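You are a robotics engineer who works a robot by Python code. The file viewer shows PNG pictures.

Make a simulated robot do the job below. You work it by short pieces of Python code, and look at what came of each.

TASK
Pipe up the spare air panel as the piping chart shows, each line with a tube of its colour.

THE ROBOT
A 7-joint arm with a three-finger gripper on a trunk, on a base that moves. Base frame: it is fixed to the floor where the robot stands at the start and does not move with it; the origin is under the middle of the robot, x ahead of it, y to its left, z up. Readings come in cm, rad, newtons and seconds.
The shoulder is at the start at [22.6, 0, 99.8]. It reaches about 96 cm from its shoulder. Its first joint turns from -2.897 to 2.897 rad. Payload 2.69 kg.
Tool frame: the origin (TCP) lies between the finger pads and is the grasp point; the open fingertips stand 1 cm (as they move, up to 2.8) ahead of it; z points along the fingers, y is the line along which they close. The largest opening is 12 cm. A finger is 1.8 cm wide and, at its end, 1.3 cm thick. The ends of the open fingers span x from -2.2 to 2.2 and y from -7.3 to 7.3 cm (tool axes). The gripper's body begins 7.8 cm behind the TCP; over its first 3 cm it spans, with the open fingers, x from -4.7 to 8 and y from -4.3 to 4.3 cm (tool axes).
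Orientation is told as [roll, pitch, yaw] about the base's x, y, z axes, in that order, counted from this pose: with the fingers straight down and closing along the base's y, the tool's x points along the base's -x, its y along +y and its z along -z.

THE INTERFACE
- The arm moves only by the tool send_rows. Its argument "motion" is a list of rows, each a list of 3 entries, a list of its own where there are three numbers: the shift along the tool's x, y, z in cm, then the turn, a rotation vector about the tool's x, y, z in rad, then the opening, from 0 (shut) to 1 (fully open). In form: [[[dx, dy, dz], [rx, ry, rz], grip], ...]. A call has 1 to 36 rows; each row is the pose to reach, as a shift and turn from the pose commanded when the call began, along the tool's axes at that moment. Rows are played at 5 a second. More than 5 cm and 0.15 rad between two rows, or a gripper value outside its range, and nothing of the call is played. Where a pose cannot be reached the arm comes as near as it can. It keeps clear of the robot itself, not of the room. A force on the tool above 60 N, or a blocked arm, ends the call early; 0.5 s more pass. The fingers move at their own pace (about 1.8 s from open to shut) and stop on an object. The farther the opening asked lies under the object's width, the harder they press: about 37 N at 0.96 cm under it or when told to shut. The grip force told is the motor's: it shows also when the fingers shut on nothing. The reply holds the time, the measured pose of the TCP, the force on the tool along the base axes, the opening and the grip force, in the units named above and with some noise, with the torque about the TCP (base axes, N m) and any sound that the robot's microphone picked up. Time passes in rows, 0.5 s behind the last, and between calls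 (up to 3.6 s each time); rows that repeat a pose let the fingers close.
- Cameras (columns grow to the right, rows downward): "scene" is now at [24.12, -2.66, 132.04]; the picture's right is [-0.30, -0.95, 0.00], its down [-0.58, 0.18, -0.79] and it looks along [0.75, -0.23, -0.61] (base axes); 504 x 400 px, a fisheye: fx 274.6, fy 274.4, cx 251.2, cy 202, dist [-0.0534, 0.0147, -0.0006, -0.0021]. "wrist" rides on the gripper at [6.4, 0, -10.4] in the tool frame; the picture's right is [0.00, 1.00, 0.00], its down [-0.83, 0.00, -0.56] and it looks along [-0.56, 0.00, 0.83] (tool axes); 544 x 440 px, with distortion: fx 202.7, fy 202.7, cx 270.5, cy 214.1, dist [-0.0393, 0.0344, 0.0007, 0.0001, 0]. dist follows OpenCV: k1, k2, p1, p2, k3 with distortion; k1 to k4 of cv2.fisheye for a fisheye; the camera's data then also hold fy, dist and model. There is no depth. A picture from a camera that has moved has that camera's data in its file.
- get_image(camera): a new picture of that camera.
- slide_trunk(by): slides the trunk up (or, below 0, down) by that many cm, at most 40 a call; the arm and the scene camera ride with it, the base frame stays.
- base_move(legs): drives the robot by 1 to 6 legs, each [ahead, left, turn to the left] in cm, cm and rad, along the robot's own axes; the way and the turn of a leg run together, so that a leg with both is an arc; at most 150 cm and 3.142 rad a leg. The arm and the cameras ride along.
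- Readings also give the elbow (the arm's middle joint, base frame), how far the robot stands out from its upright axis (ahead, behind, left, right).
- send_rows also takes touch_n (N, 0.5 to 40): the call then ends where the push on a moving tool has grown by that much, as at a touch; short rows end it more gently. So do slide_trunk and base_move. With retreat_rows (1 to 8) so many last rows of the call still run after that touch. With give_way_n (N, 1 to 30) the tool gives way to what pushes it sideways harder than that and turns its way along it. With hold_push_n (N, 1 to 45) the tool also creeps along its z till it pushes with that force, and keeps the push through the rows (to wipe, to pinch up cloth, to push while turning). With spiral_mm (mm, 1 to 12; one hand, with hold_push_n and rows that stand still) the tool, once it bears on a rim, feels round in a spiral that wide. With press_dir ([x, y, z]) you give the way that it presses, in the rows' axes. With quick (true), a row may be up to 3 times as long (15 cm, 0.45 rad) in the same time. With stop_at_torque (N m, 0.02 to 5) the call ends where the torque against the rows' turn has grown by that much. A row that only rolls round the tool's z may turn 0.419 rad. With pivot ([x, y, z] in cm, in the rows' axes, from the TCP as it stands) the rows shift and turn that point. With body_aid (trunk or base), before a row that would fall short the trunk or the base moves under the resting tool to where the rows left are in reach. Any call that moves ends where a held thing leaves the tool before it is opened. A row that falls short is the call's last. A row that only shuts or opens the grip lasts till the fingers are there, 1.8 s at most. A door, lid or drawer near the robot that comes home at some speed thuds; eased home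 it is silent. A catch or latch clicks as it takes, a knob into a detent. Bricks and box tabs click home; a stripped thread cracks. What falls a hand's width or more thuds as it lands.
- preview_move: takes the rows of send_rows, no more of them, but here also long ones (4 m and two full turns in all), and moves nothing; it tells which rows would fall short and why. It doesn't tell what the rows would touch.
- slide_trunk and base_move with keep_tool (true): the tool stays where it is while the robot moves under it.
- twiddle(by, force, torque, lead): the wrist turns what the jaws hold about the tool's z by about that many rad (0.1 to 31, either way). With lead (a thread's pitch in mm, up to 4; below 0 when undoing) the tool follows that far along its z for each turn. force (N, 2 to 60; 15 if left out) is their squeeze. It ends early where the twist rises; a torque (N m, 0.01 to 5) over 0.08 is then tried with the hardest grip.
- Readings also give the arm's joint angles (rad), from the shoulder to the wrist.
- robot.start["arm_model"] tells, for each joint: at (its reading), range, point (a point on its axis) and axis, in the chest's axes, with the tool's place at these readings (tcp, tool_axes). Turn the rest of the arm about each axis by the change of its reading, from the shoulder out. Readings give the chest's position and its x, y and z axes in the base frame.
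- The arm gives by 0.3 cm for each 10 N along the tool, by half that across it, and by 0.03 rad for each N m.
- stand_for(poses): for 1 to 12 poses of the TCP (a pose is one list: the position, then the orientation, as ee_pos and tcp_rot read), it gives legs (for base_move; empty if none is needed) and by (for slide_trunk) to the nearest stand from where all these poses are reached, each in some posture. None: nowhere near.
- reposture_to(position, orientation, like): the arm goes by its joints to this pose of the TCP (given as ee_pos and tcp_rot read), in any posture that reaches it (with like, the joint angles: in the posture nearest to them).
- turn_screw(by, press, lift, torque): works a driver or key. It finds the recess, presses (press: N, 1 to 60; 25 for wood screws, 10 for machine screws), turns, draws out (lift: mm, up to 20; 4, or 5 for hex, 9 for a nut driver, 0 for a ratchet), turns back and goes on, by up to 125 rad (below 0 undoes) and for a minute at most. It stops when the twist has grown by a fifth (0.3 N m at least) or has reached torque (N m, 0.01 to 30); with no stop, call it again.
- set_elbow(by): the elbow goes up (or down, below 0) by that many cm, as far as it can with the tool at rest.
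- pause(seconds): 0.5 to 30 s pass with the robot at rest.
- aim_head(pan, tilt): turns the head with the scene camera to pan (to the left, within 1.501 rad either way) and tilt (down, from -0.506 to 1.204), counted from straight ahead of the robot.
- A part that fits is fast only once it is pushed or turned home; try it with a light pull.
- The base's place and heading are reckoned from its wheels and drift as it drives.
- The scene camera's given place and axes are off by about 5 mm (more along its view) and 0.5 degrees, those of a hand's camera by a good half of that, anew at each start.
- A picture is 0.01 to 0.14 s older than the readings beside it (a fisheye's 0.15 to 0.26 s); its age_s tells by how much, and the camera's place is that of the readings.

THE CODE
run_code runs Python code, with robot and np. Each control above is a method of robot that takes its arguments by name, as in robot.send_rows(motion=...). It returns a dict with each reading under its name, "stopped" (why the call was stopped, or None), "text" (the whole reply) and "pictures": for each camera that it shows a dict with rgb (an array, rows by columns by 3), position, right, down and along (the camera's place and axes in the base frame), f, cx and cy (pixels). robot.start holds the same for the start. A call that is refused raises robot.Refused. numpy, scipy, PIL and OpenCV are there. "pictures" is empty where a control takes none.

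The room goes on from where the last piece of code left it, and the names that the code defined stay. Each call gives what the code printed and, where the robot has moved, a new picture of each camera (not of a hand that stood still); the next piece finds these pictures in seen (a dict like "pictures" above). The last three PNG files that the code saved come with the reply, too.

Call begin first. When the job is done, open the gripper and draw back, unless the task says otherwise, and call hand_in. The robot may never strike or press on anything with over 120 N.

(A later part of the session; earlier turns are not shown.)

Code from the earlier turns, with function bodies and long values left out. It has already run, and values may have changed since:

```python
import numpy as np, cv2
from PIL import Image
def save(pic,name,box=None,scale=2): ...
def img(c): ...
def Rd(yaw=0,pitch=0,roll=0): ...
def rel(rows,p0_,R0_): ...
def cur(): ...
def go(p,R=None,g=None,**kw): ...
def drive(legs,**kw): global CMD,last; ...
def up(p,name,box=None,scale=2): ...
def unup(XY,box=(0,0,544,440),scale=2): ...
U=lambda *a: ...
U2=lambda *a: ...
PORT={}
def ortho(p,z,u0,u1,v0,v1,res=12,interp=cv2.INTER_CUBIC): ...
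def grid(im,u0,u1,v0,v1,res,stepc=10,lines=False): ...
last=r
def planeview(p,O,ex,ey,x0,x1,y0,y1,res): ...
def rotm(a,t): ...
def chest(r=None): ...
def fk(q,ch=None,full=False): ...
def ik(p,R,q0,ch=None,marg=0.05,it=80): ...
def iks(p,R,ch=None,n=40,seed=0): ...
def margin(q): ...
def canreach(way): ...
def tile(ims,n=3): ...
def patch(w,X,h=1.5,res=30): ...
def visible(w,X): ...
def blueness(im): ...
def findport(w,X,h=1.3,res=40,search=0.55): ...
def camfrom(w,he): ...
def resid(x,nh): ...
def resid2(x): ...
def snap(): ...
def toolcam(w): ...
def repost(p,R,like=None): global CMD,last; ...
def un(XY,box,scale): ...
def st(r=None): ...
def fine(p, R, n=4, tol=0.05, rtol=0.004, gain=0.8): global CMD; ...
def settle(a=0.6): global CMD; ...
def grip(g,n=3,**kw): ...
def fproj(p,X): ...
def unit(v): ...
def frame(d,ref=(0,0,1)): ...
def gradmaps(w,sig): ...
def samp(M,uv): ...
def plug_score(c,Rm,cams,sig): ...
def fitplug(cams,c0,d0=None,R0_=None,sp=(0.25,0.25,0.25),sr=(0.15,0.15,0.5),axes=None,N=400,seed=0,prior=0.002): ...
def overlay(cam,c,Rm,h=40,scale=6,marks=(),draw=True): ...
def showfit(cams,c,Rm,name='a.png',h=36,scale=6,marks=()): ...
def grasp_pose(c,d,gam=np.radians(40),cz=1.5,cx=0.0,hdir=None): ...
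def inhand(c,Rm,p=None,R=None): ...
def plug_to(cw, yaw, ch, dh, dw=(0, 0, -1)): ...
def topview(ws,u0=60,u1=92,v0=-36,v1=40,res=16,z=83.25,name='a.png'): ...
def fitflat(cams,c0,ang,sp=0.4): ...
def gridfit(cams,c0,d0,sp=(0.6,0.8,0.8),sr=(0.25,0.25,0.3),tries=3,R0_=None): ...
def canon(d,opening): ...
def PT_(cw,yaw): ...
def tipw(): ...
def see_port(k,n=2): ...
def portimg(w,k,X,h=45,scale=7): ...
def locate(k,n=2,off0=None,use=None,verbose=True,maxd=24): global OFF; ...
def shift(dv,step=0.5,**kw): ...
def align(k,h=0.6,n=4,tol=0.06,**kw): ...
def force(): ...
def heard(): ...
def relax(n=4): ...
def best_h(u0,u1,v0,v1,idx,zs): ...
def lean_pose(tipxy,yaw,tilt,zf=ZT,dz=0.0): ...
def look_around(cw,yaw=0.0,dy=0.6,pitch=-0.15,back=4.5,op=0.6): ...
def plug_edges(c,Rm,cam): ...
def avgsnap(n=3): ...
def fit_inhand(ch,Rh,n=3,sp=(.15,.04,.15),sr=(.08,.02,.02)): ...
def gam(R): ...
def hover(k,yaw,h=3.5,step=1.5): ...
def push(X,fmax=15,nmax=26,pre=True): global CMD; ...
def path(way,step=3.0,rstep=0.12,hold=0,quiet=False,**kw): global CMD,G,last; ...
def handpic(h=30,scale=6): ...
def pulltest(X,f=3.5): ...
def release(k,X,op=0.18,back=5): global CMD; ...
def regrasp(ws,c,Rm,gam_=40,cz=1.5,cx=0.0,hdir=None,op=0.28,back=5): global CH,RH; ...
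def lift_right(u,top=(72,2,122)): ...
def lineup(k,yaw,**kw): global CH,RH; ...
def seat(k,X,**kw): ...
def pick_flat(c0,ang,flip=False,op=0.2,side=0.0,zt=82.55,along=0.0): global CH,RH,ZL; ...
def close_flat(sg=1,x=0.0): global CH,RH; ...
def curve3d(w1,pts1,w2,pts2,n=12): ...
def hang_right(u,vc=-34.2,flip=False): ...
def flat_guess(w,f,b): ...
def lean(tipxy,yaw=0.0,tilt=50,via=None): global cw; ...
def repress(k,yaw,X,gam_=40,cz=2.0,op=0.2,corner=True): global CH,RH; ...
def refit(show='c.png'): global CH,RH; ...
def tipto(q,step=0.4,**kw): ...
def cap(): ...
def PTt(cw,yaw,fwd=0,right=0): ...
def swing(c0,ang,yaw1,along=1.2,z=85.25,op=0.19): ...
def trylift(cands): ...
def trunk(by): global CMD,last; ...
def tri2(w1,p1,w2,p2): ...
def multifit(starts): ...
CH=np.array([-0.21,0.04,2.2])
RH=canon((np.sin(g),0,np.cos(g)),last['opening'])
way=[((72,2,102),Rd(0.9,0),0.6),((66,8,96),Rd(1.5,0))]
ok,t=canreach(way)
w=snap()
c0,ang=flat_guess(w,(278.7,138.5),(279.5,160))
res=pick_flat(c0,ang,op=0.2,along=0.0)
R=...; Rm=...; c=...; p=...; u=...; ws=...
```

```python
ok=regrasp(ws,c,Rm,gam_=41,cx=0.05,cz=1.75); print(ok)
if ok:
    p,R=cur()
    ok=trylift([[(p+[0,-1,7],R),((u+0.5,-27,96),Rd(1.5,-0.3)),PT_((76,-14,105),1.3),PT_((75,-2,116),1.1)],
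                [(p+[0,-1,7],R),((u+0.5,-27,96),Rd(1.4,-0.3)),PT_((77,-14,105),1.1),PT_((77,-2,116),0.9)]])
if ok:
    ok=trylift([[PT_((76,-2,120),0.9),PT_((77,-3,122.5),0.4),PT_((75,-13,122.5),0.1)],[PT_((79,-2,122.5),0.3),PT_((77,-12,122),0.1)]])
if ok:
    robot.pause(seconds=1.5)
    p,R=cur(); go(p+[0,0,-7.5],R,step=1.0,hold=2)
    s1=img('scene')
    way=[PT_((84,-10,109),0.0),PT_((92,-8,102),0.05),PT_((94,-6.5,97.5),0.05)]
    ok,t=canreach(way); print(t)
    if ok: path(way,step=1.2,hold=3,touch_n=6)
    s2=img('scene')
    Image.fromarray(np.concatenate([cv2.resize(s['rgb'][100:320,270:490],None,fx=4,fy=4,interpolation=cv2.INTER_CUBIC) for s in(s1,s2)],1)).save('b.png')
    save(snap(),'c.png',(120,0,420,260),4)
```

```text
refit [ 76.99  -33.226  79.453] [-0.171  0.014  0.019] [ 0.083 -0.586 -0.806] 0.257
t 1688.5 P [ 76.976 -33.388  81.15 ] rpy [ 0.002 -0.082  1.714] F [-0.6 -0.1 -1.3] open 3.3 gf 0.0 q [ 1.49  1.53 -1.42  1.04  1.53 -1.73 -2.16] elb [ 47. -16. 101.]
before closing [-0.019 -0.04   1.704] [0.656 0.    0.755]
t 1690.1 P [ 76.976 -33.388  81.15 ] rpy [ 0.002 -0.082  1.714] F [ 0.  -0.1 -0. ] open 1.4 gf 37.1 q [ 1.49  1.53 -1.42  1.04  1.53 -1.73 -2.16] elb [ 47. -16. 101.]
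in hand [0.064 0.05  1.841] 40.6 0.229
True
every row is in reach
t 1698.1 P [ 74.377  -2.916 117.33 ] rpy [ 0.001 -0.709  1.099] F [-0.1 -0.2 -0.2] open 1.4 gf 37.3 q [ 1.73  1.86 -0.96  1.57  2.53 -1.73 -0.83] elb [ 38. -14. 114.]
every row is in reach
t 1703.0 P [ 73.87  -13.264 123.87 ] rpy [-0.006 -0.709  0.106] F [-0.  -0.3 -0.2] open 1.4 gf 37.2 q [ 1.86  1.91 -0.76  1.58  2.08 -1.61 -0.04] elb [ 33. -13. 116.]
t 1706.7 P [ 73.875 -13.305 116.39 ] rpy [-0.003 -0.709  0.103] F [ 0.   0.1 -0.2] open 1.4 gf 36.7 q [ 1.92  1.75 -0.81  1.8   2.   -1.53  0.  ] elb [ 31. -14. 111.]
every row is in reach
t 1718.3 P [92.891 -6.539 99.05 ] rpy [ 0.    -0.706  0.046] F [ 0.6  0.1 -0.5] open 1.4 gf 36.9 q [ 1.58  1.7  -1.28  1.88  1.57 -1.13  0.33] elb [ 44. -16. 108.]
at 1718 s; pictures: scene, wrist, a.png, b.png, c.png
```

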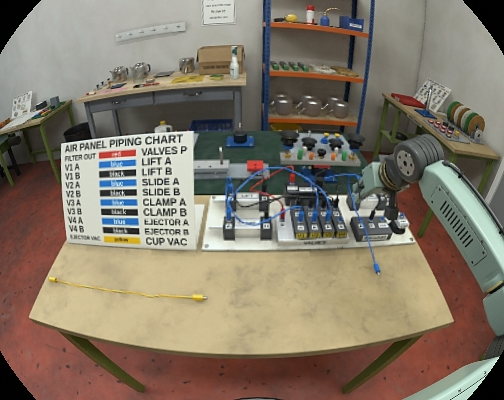

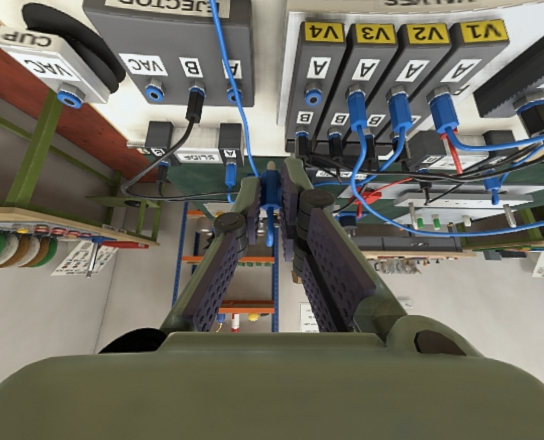

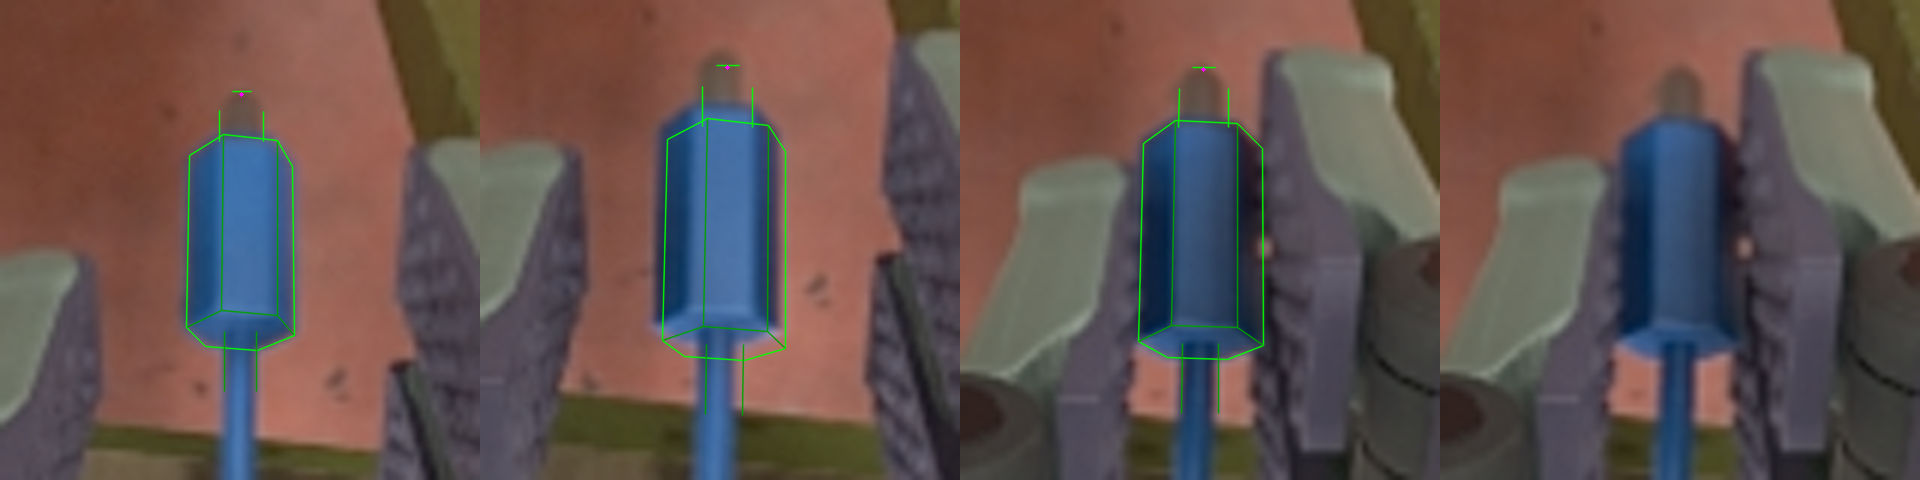

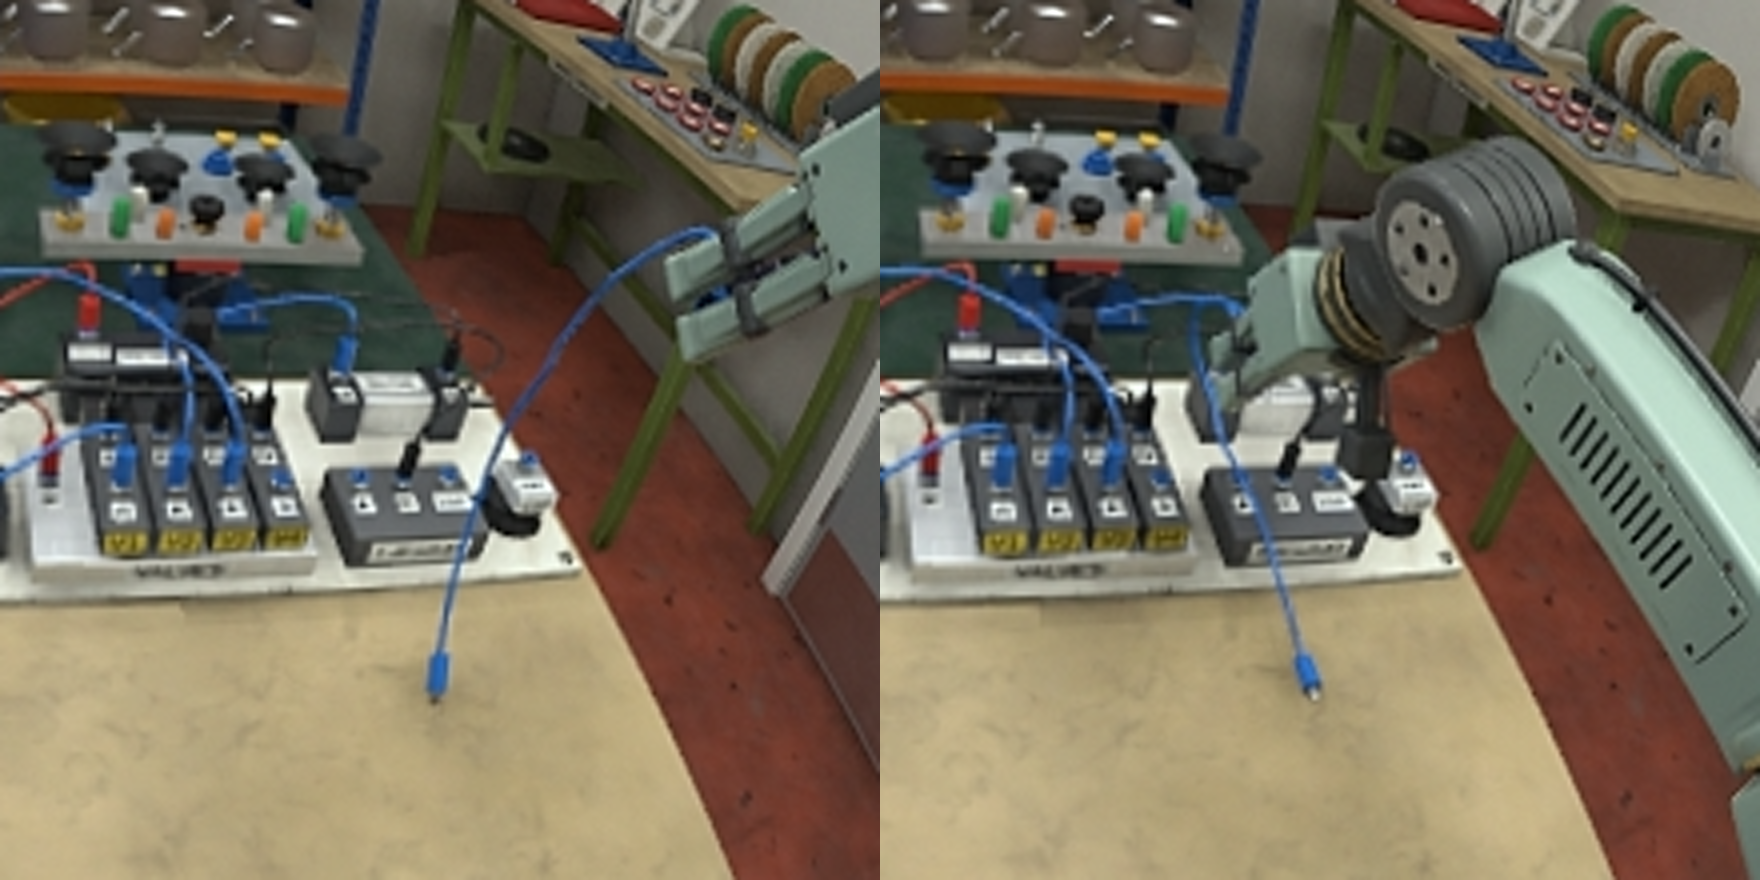

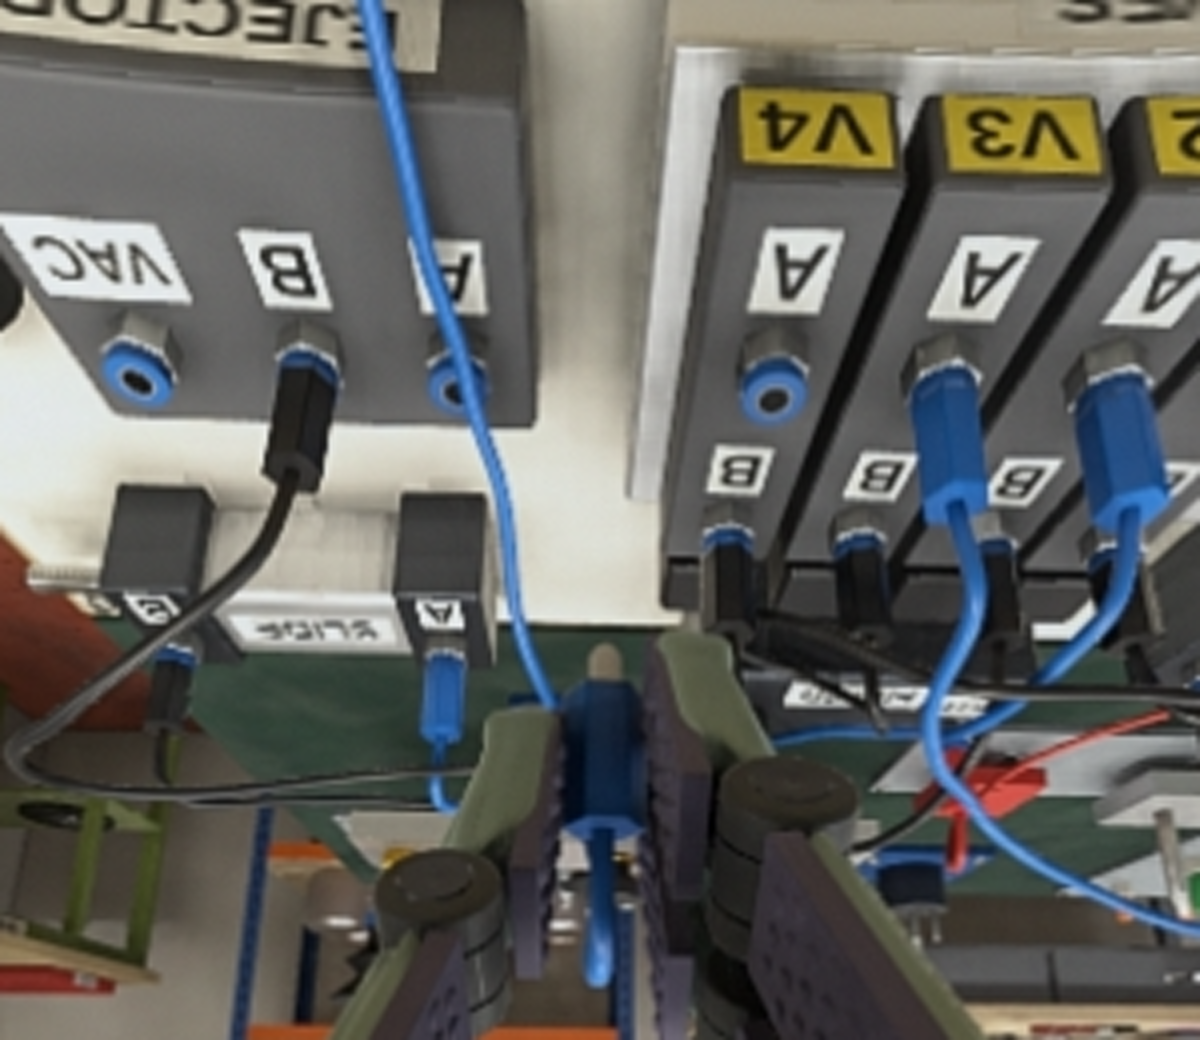

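```python
refit(show=None); BIAS=0.22
OFF=np.array([-0.4,0.0,-0.14])
r=go(*PT_(PORT['V4A']+OFF+[0,0,2.2+3.5],0.05),step=0.8,hold=2,touch_n=5); settle()
X=lineup('V4A',0.05); print(X,CH,RH[:,2],gam(RH))
Image.open('a.png').save('c.png')
ok=seat('V4A',X,op=0.17)
if ok:
    p,R=cur()
    path([(p+[-5,-1,6],R),((82,-10,102),Rd(0,-0.2),0.6)],step=2,hold=2); settle()
    w=snap(); save(w,'b.png',None,2)
```

```text
[([0.08, 0.03, 1.82], 38.7, 0.217), ([0.08, 0.03, 1.82], 39.3, 0.217), ([0.07, 0.03, 1.85], 40.5, 0.217)] was [0.064 0.05  1.841] 40.6
t 1720.6 P [93.345 -3.023 96.38 ] rpy [ 0.001 -0.701  0.046] F [0.1 0.3 0. ] open 1.4 gf 36.5 q [ 1.54  1.7  -1.33  1.96  1.5  -1.1   0.45] elb [ 45. -16. 107.]
off [-0.485  0.104 -0.096] rot [-0.003 -0.001  0.002] sd [0.08  0.015 0.07 ] {'V4A': [-0.0, 0.0], 'EJV': [0.0, -0.1]}
in hand [0.073 0.043 1.793] 39.9 0.22 was [0.072 0.039 1.825] 39.7
off [-0.452 -0.014 -0.12 ] rot [-0.003 -0.001  0.002] sd [0.084 0.014 0.061] {'V4A': [0.0, 0.0], 'EJV': [-0.0, -0.1]}
  tip error [0.01  0.014 0.102]
off [-0.317 -0.015 -0.114] rot [-0.002 -0.001  0.004] sd [0.084 0.014 0.056] {'V4A': [-0.0, 0.0], 'EJA': [0.2, -0.1], 'EJV': [-0.1, 0.0]}
  tip error [-0.04   0.017  0.078] axis [ 0.006 -0.001 -1.   ]
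[94.574 -3.058 89.139] [0.073 0.041 1.809] [ 0.64  -0.002  0.768] 39.8
0 [ 0.235  0.027 -0.108] [-0.   0.3  0. ] 1.4 []
1 [ 0.146  0.035 -0.108] [-0.5 -0.4  0.3] 1.4 []
2 [ 0.138  0.018 -0.158] [ 0.3 -0.3  2. ] 1.4 []
3 [ 0.191 -0.017 -0.386] [ 0.5 -0.3  3.3] 1.4 []
4 [ 0.154 -0.059 -0.422] [ 1.2 -0.2  4.8] 1.4 []
5 [ 0.078  0.036 -0.515] [-1.1 -0.4  6.5] 1.4 []
6 [ 0.067 -0.034 -0.483] [-1.5 -0.5  8.4] 1.4 []
7 [ 0.098  0.044 -0.651] [-2.  -0.8  9.8] 1.4 []
8 [ 0.191 -0.013 -0.639] [-1.4 -0.3 12.1] 1.4 []
9 [ 0.1   -0.015 -0.827] [ 0.9 -0.8  8.7] 1.4 ['heard: snap']
10 [ 0.082  0.036 -1.055] [ 1.3 -0.8 11.2] 1.4 []
11 [ 0.091  0.03  -1.057] [-0.8 -0.8 13. ] 1.4 []
12 [ 0.088  0.043 -1.053] [-1.1 -1.2 16.5] 1.4 []
snapped True
pull [-1.4  2.6 -5.5] moved [ 0.07   0.03  -0.136] []
holds True
relaxed [-0.9  0.6  0.7]
t 1745.5 P [90.385 -3.263 95.39 ] rpy [-0.005 -0.695  0.051] F [-0.   0.6 -0.4] open 2.02 gf 0.0 q [ 1.62  1.66 -1.32  2.06  1.48 -1.11  0.46] elb [ 42. -16. 107.]
t 1747.8 P [ 82.015 -10.04  102.05 ] rpy [ 0.002 -0.202  0.   ] F [-0.1 -0.8  0.3] open 7.18 gf 0.0 q [ 1.61  1.91 -1.26  1.72  1.92 -1.61  0.2 ] elb [ 43. -14. 115.]
at 1748 s; pictures: scene, wrist, c.png, a.png, b.png
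```

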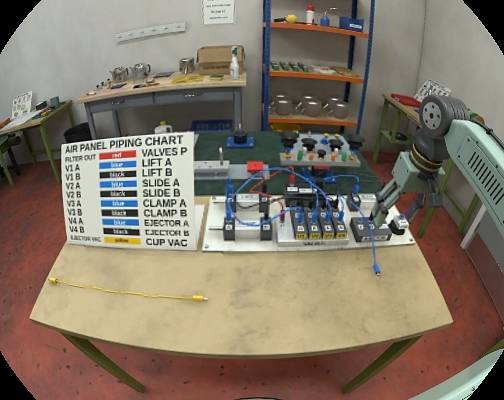

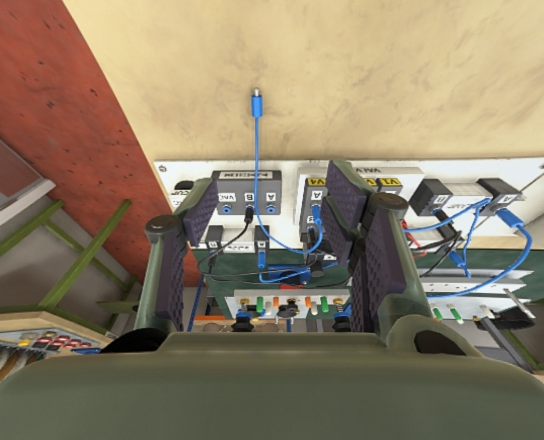

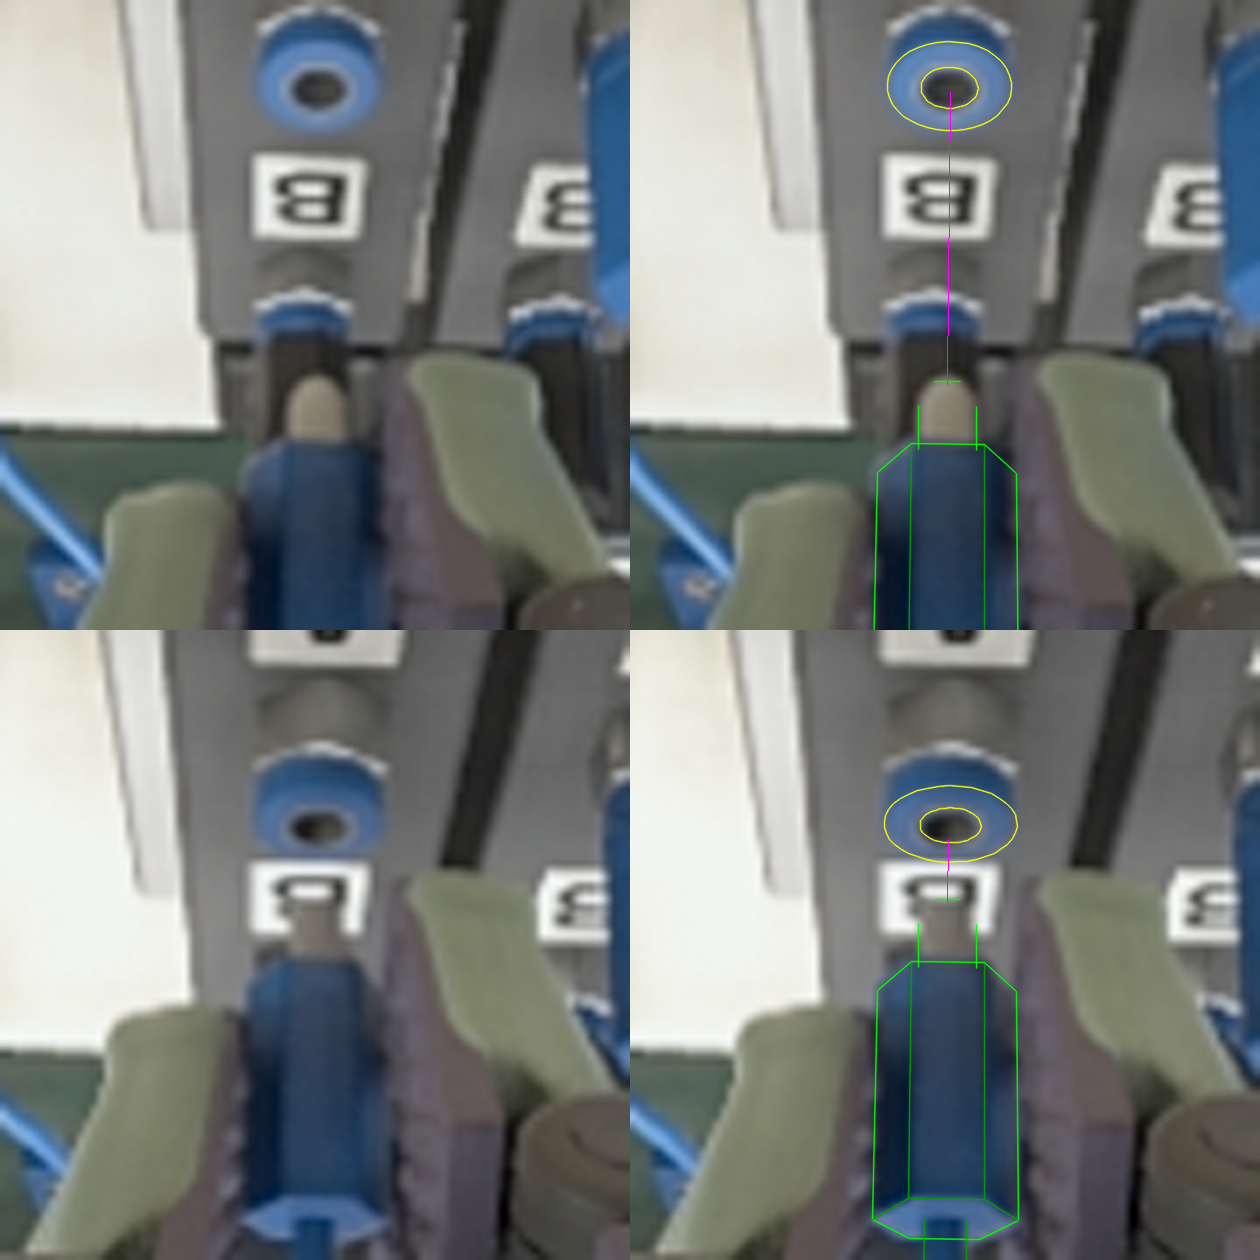

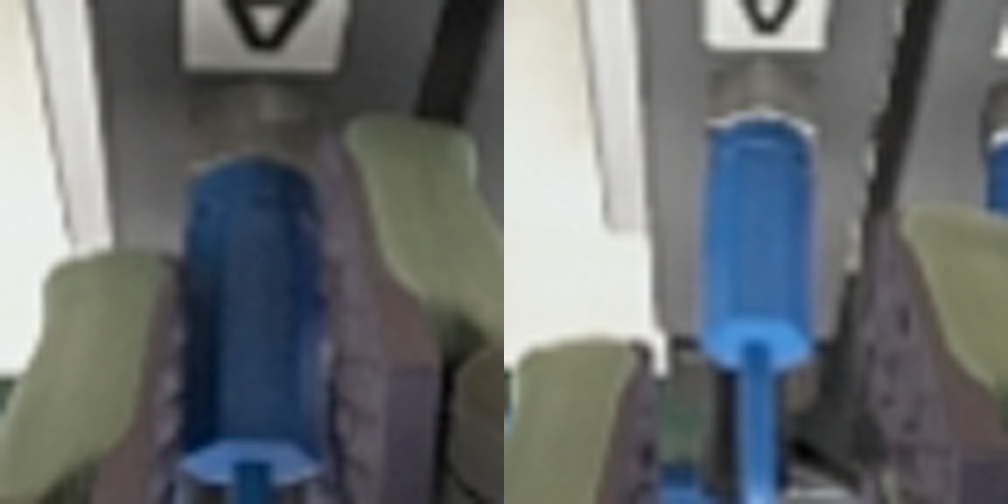

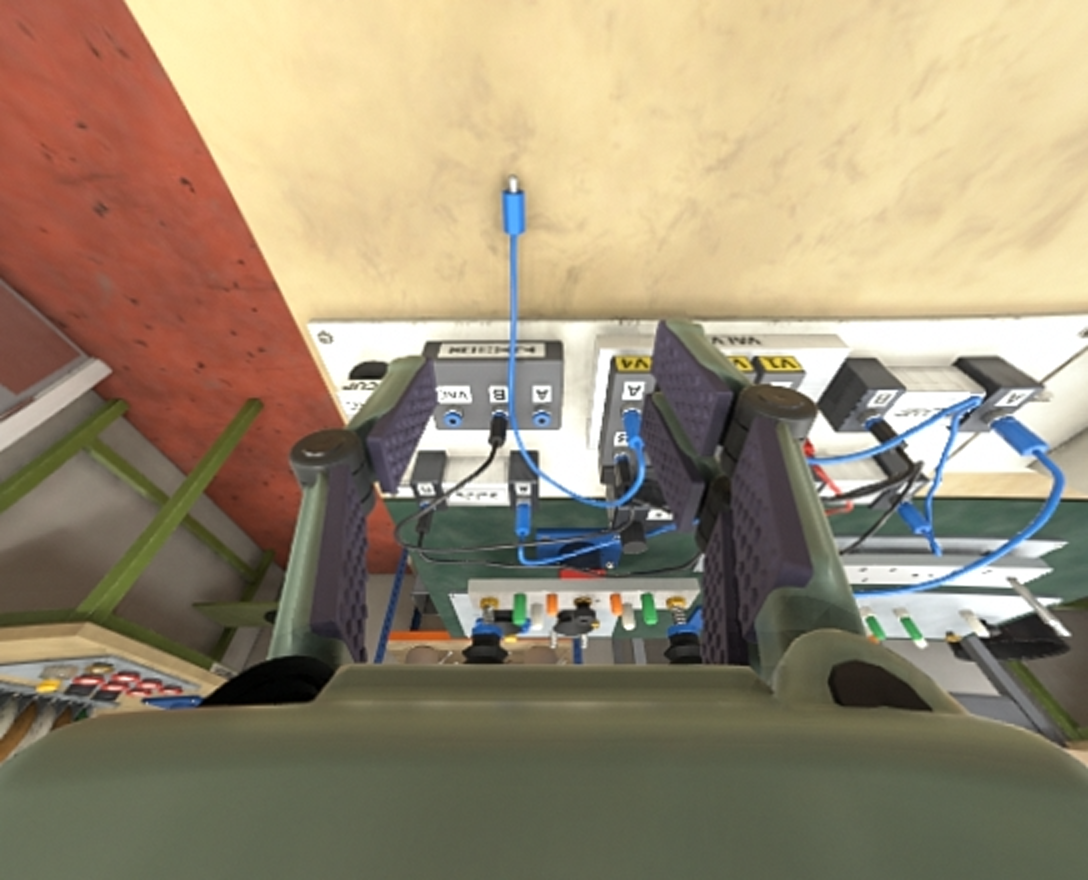

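```python
c0,ang=flat_guess(w,(256.7,96.5),(257,116.5))
res=pick_flat(c0,ang,op=0.2,along=-0.3)
if res and 1.1<last['opening']<1.5:
    Image.open('a.png').save('d.png')
    out=lean((86.7,-11.4),0.0,via=[((84.5,-11.4,87.5),Rd(0.0,-0.5))])
    if out: ws,c,Rm=out
```

```text
guess [ 82.434 -11.742  83.2  ] 3.12669239140473
plug [ 82.516 -11.663  83.148] [-1.     0.013  0.   ] 0.237
plug [ 82.277 -11.816  83.143] [-1.    -0.016  0.003] 0.233
t 1753.3 P [ 82.587 -11.75   84.91 ] rpy [0.004 0.001 0.006] F [ 0.8 -0.   0.7] open 2.37 gf 0.2 q [ 1.5   1.74 -1.57  1.7   1.75 -1.55  0.19] elb [ 47. -16. 109.]
   > stopped in row 13: the force on the tool changed by as much as was asked; the commanded pose now lies on the row's line, as far along as the tool got
down at [ 82.587 -11.75   84.91 ] expected [ 82.577 -11.811  84.77 ] touched True
t 1755.2 P [ 82.644 -11.813  84.76 ] rpy [0.004 0.001 0.006] F [0.  0.1 0.1] open 1.38 gf 36.7 q [ 1.5   1.74 -1.57  1.7   1.75 -1.55  0.2 ] elb [ 47. -15. 108.]
in hand [0.22  0.022 1.656] [ 1.    -0.013 -0.008] 0.19
t 1762.1 P [ 86.812 -11.309  85.4  ] rpy [ 0.    -0.878  0.002] F [-0.4  0.2  0.4] open 1.38 gf 37.0 q [ 1.88  1.38 -1.51  2.1   1.23 -0.86  0.26] elb [ 33. -15.  96.]
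   > stopped in row 10: the force on the tool changed by as much as was asked; the commanded pose now lies on the row's line, as far along as the tool got
set at [ 86.812 -11.309  85.4  ] planned [ 86.806 -11.397  85.668] True
leaning [ 88.125 -11.574  83.633] [-0.734  0.116 -0.669] incl 42.0 0.245 tip z 82.06216487263539
at 1771 s; pictures: scene, wrist, d.png, b.png, c.png
```

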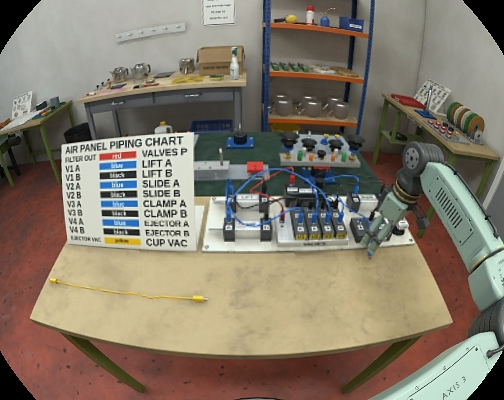

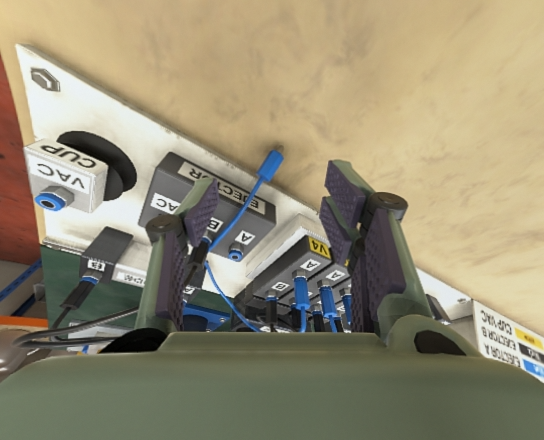

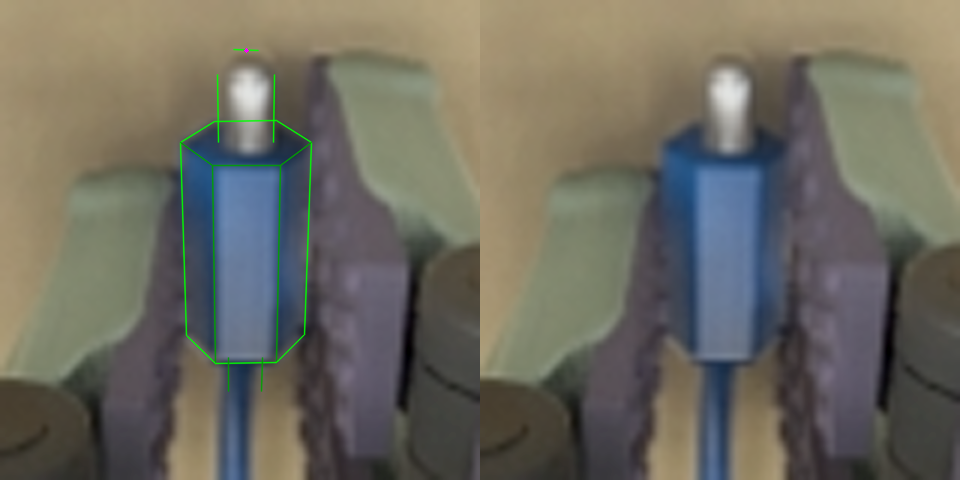

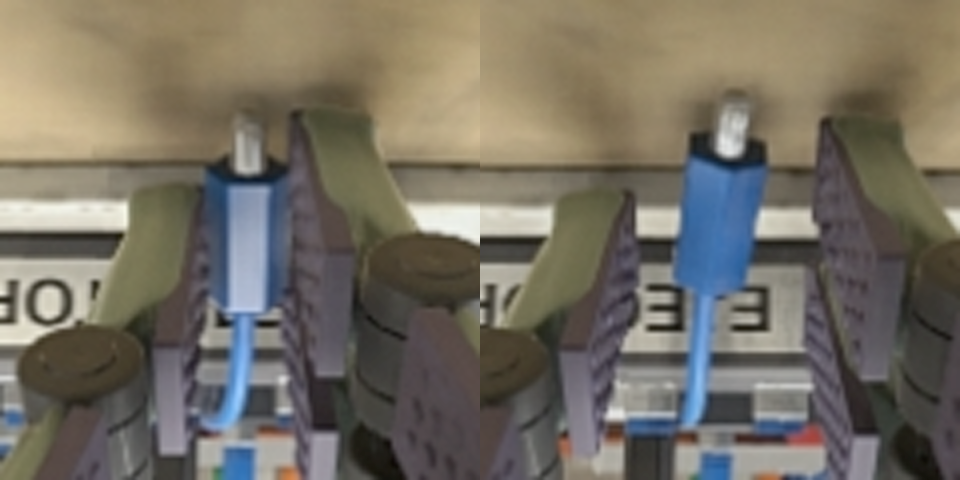

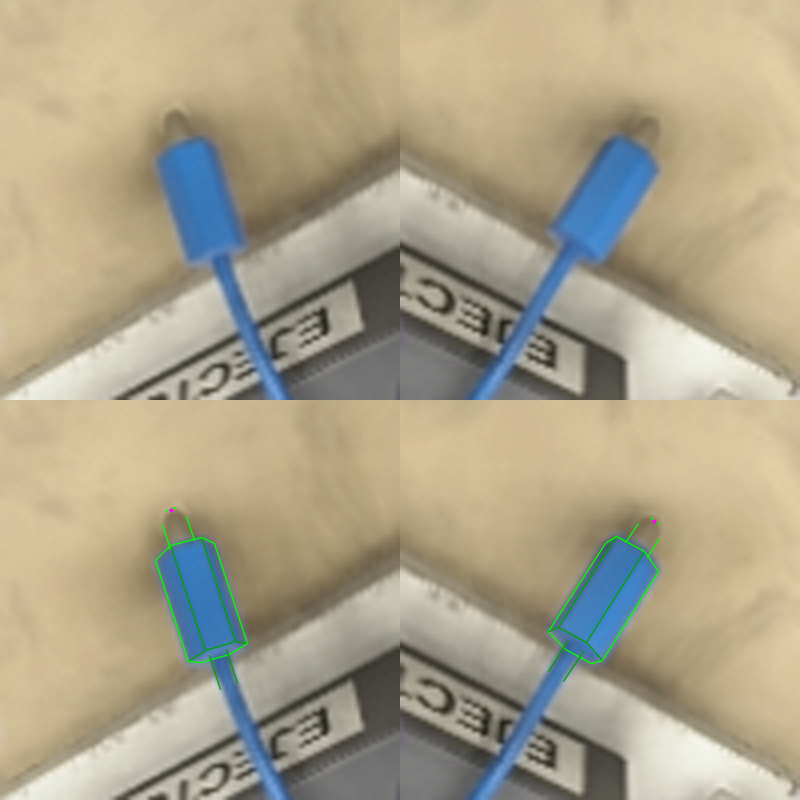

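```python
c=np.array([87.93,-11.57,84.05])
ok=regrasp(ws,c,Rm,gam_=47,cx=0.0,cz=1.82,op=0.2,back=4.5); print(ok)
if ok:
    p,R=cur()
    way=[(p+[-0.5,0,4],R),PT_((90,-10,98),0.0),PT_((95,-9.8,99),0.0)]
    ok,t=canreach(way); print(t)
    if ok:
        path(way,step=1.3,rstep=0.08,hold=2,touch_n=5); s1=img('scene')
        Image.open('a.png').save('d.png'); refit()
        OFF=np.array([-0.38,-0.02,-0.15])
        r=go(*PT_(PORT['EJA']+OFF+[0,0,2.2+3.5],0.0),step=0.8,hold=2,touch_n=5); settle()
        s2=img('scene')
        Image.fromarray(np.concatenate([cv2.resize(s['rgb'][100:280,280:460],None,fx=5,fy=5,interpolation=cv2.INTER_CUBIC) for s in(s1,s2)],1)).save('b.png')
```

```text
refit [ 87.94  -11.564  84.043] [ 0.01   0.006 -0.007] [-0.728  0.114 -0.676] 0.254
t 1775.0 P [ 88.01  -11.533  85.98 ] rpy [-0.003  0.013 -0.159] F [-0.2 -0.6  0. ] open 2.41 gf 0.0 q [ 1.34  1.73 -1.56  1.51  1.73 -1.6   0.33] elb [ 52. -14. 108.]
before closing [ 0.039 -0.036  1.938] [ 0.728 -0.001  0.686]
t 1776.6 P [ 87.998 -11.559  86.   ] rpy [-0.003  0.013 -0.159] F [-0.   0.1  0.3] open 1.2 gf 37.0 q [ 1.34  1.73 -1.56  1.51  1.73 -1.6   0.33] elb [ 52. -14. 108.]
in hand [-0.121  0.026  2.06 ] 50.0 0.212
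True
every row is in reach
t 1784.6 P [ 93.288  -9.598 100.41 ] rpy [-0.018 -0.87   0.015] F [-0.1  0.2 -0. ] open 1.2 gf 36.5 q [ 1.63  1.6  -1.24  1.92  1.44 -1.04  0.34] elb [ 41. -17. 105.]
[([-0.13, 0.02, 1.97], 46.3, 0.245), ([-0.22, 0.02, 2.23], 50.2, 0.247), ([-0.23, 0.01, 2.37], 57.6, 0.252)] was [-0.121  0.026  2.06 ] 50.0
t 1787.6 P [94.303 -9.798 94.44 ] rpy [-0.009 -0.957  0.01 ] F [-0.3  0.1 -0.2] open 1.2 gf 37.0 q [ 1.67  1.48 -1.35  1.98  1.26 -0.9   0.37] elb [ 40. -17.  99.]
at 1788 s; pictures: scene, wrist, d.png, c.png, b.png
```

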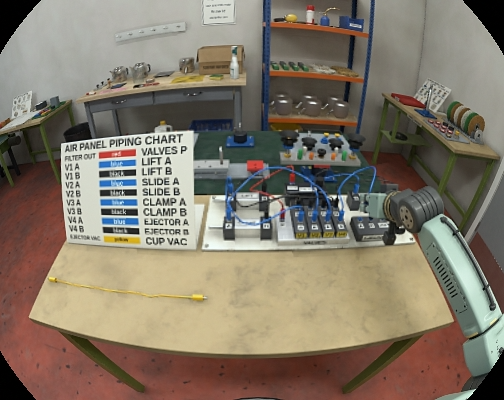

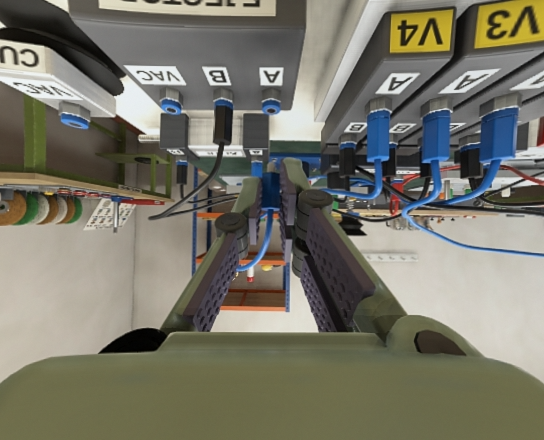

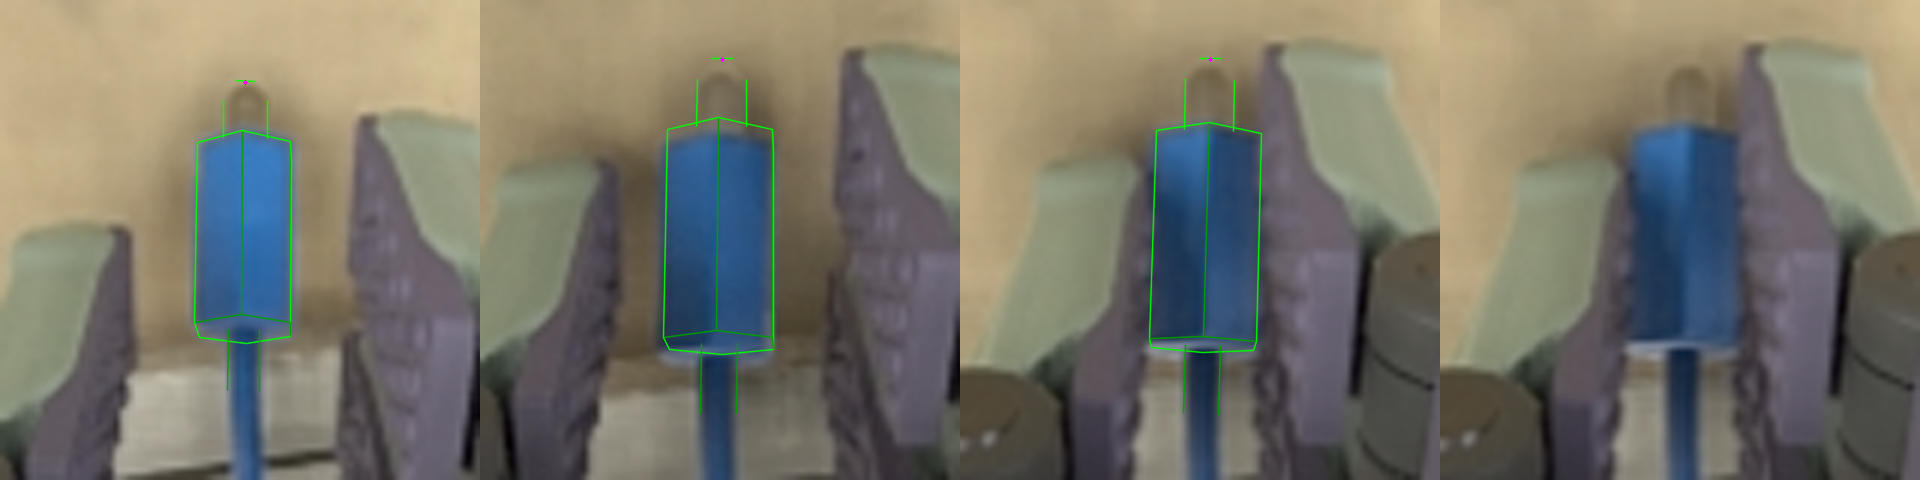

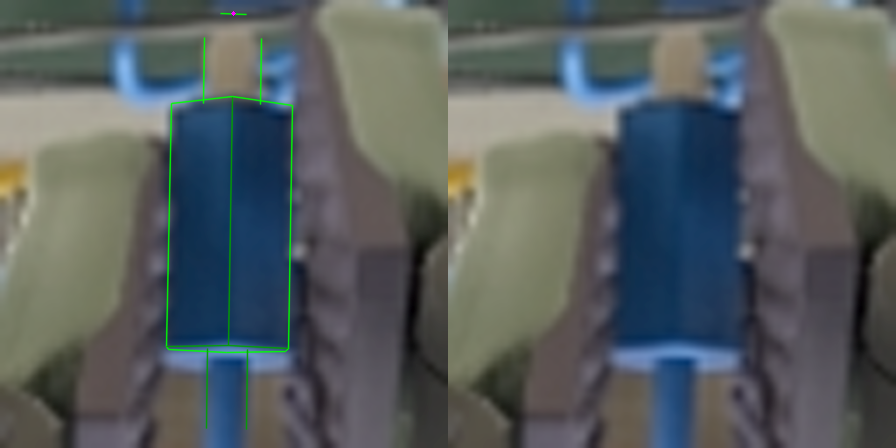

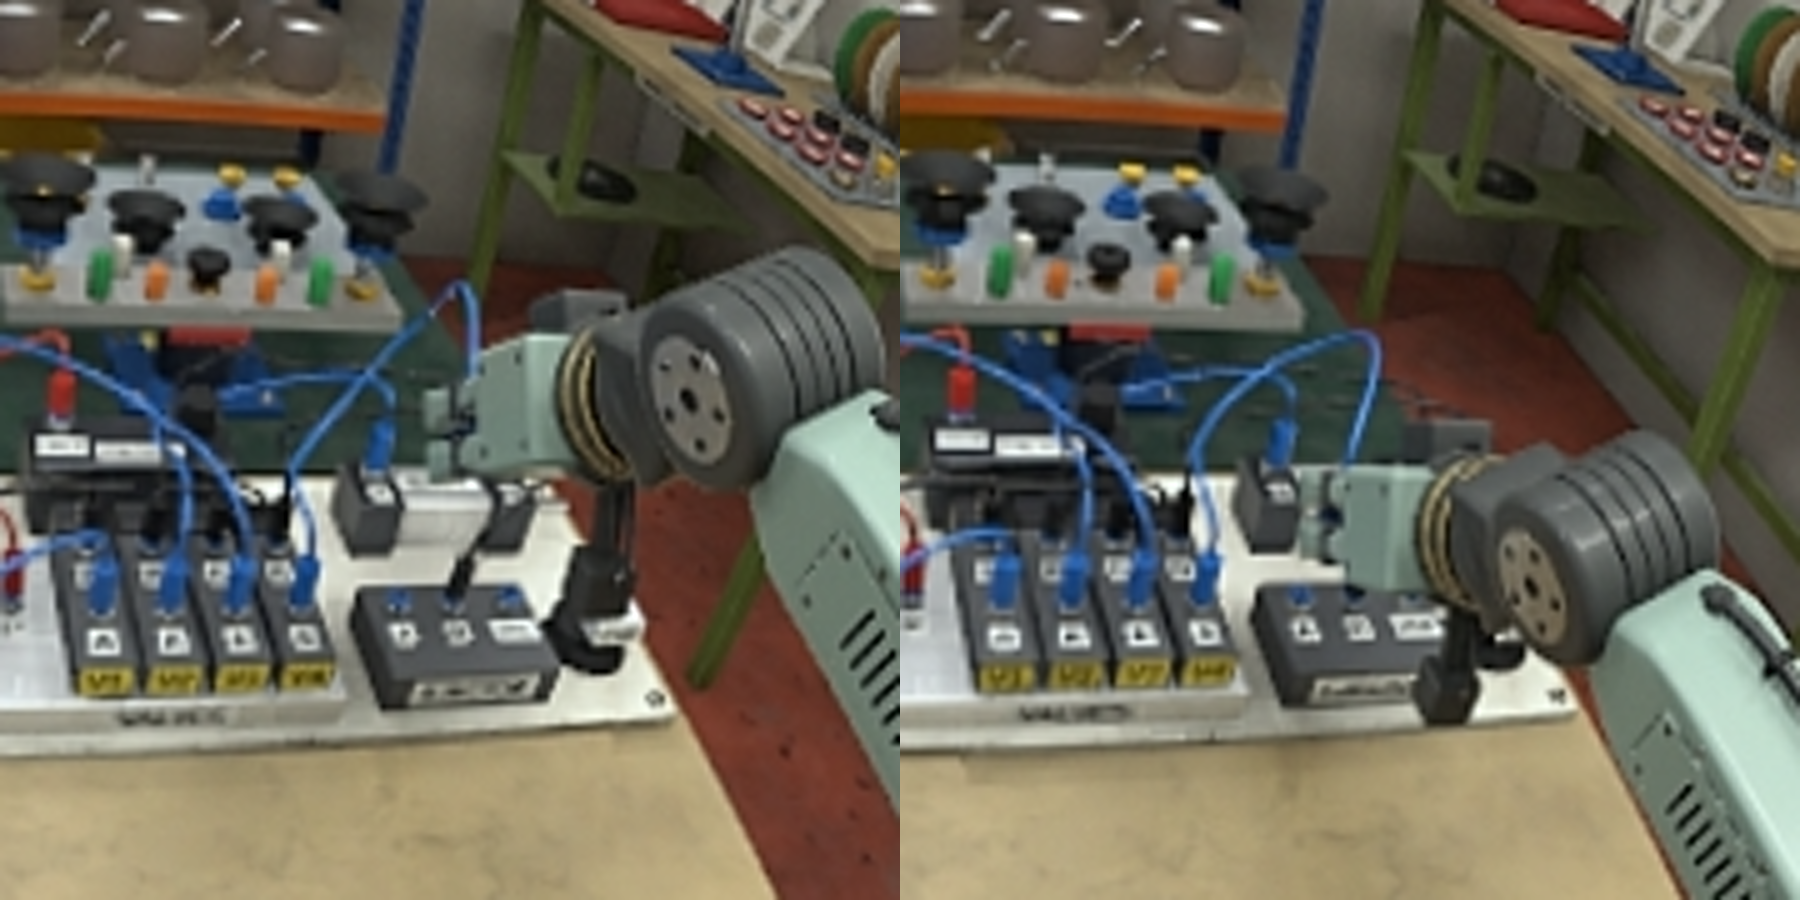

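```python
g=np.radians(48.5); CH=np.array([-0.17,0.02,2.08]); RH=canon((np.sin(g),0,np.cos(g)),last['opening'])
hover('EJA',0.0)
fits=multifit([(47,(-0.15,0.02,2.0)),(49,(-0.18,0.02,2.12))])
X=lineup('EJA',0.0); print(X,CH,gam(RH))
```

```text
t 1788.5 P [94.621 -9.758 94.64 ] rpy [ 0.008 -0.845 -0.003] F [-0.1  0.  -0.5] open 1.2 gf 37.3 q [ 1.61  1.54 -1.34  1.9   1.37 -0.99  0.34] elb [ 42. -17. 102.]
[-0.145  0.017  1.992] 46.9 [0.73  0.002 0.684] 0.232
[-0.181  0.009  2.075] 47.7 [ 0.74  -0.006  0.673] 0.232
off [-0.429  0.042 -0.172] rot [-0.003 -0.     0.001] sd [0.062 0.014 0.043] {'EJA': [0.0, 0.0], 'EJV': [-0.1, -0.1], 'CUP': [0.0, -0.0]}
in hand [-0.173  0.018  2.054] 47.6 0.232 was [-0.17  0.02  2.08] 48.5
off [-0.537 -0.047 -0.136] rot [-0.005 -0.     0.001] sd [0.064 0.014 0.036] {'EJA': [0.0, 0.0], 'EJV': [-0.1, -0.1], 'CUP': [0.1, -0.0]}
  tip error [-0.012  0.051  0.02 ]
off [-0.438 -0.08  -0.267] rot [-0.007 -0.     0.003] sd [0.069 0.014 0.036] {'EJA': [0.0, 0.1], 'EJV': [-0.0, -0.2]}
  tip error [-0.026  0.005 -0.063] axis [ 0.007  0.004 -1.   ]
[96.189 -9.898 87.466] [-0.171  0.019  2.067] 48.0
at 1791 s; pictures: scene, wrist, c.png, a.png
```

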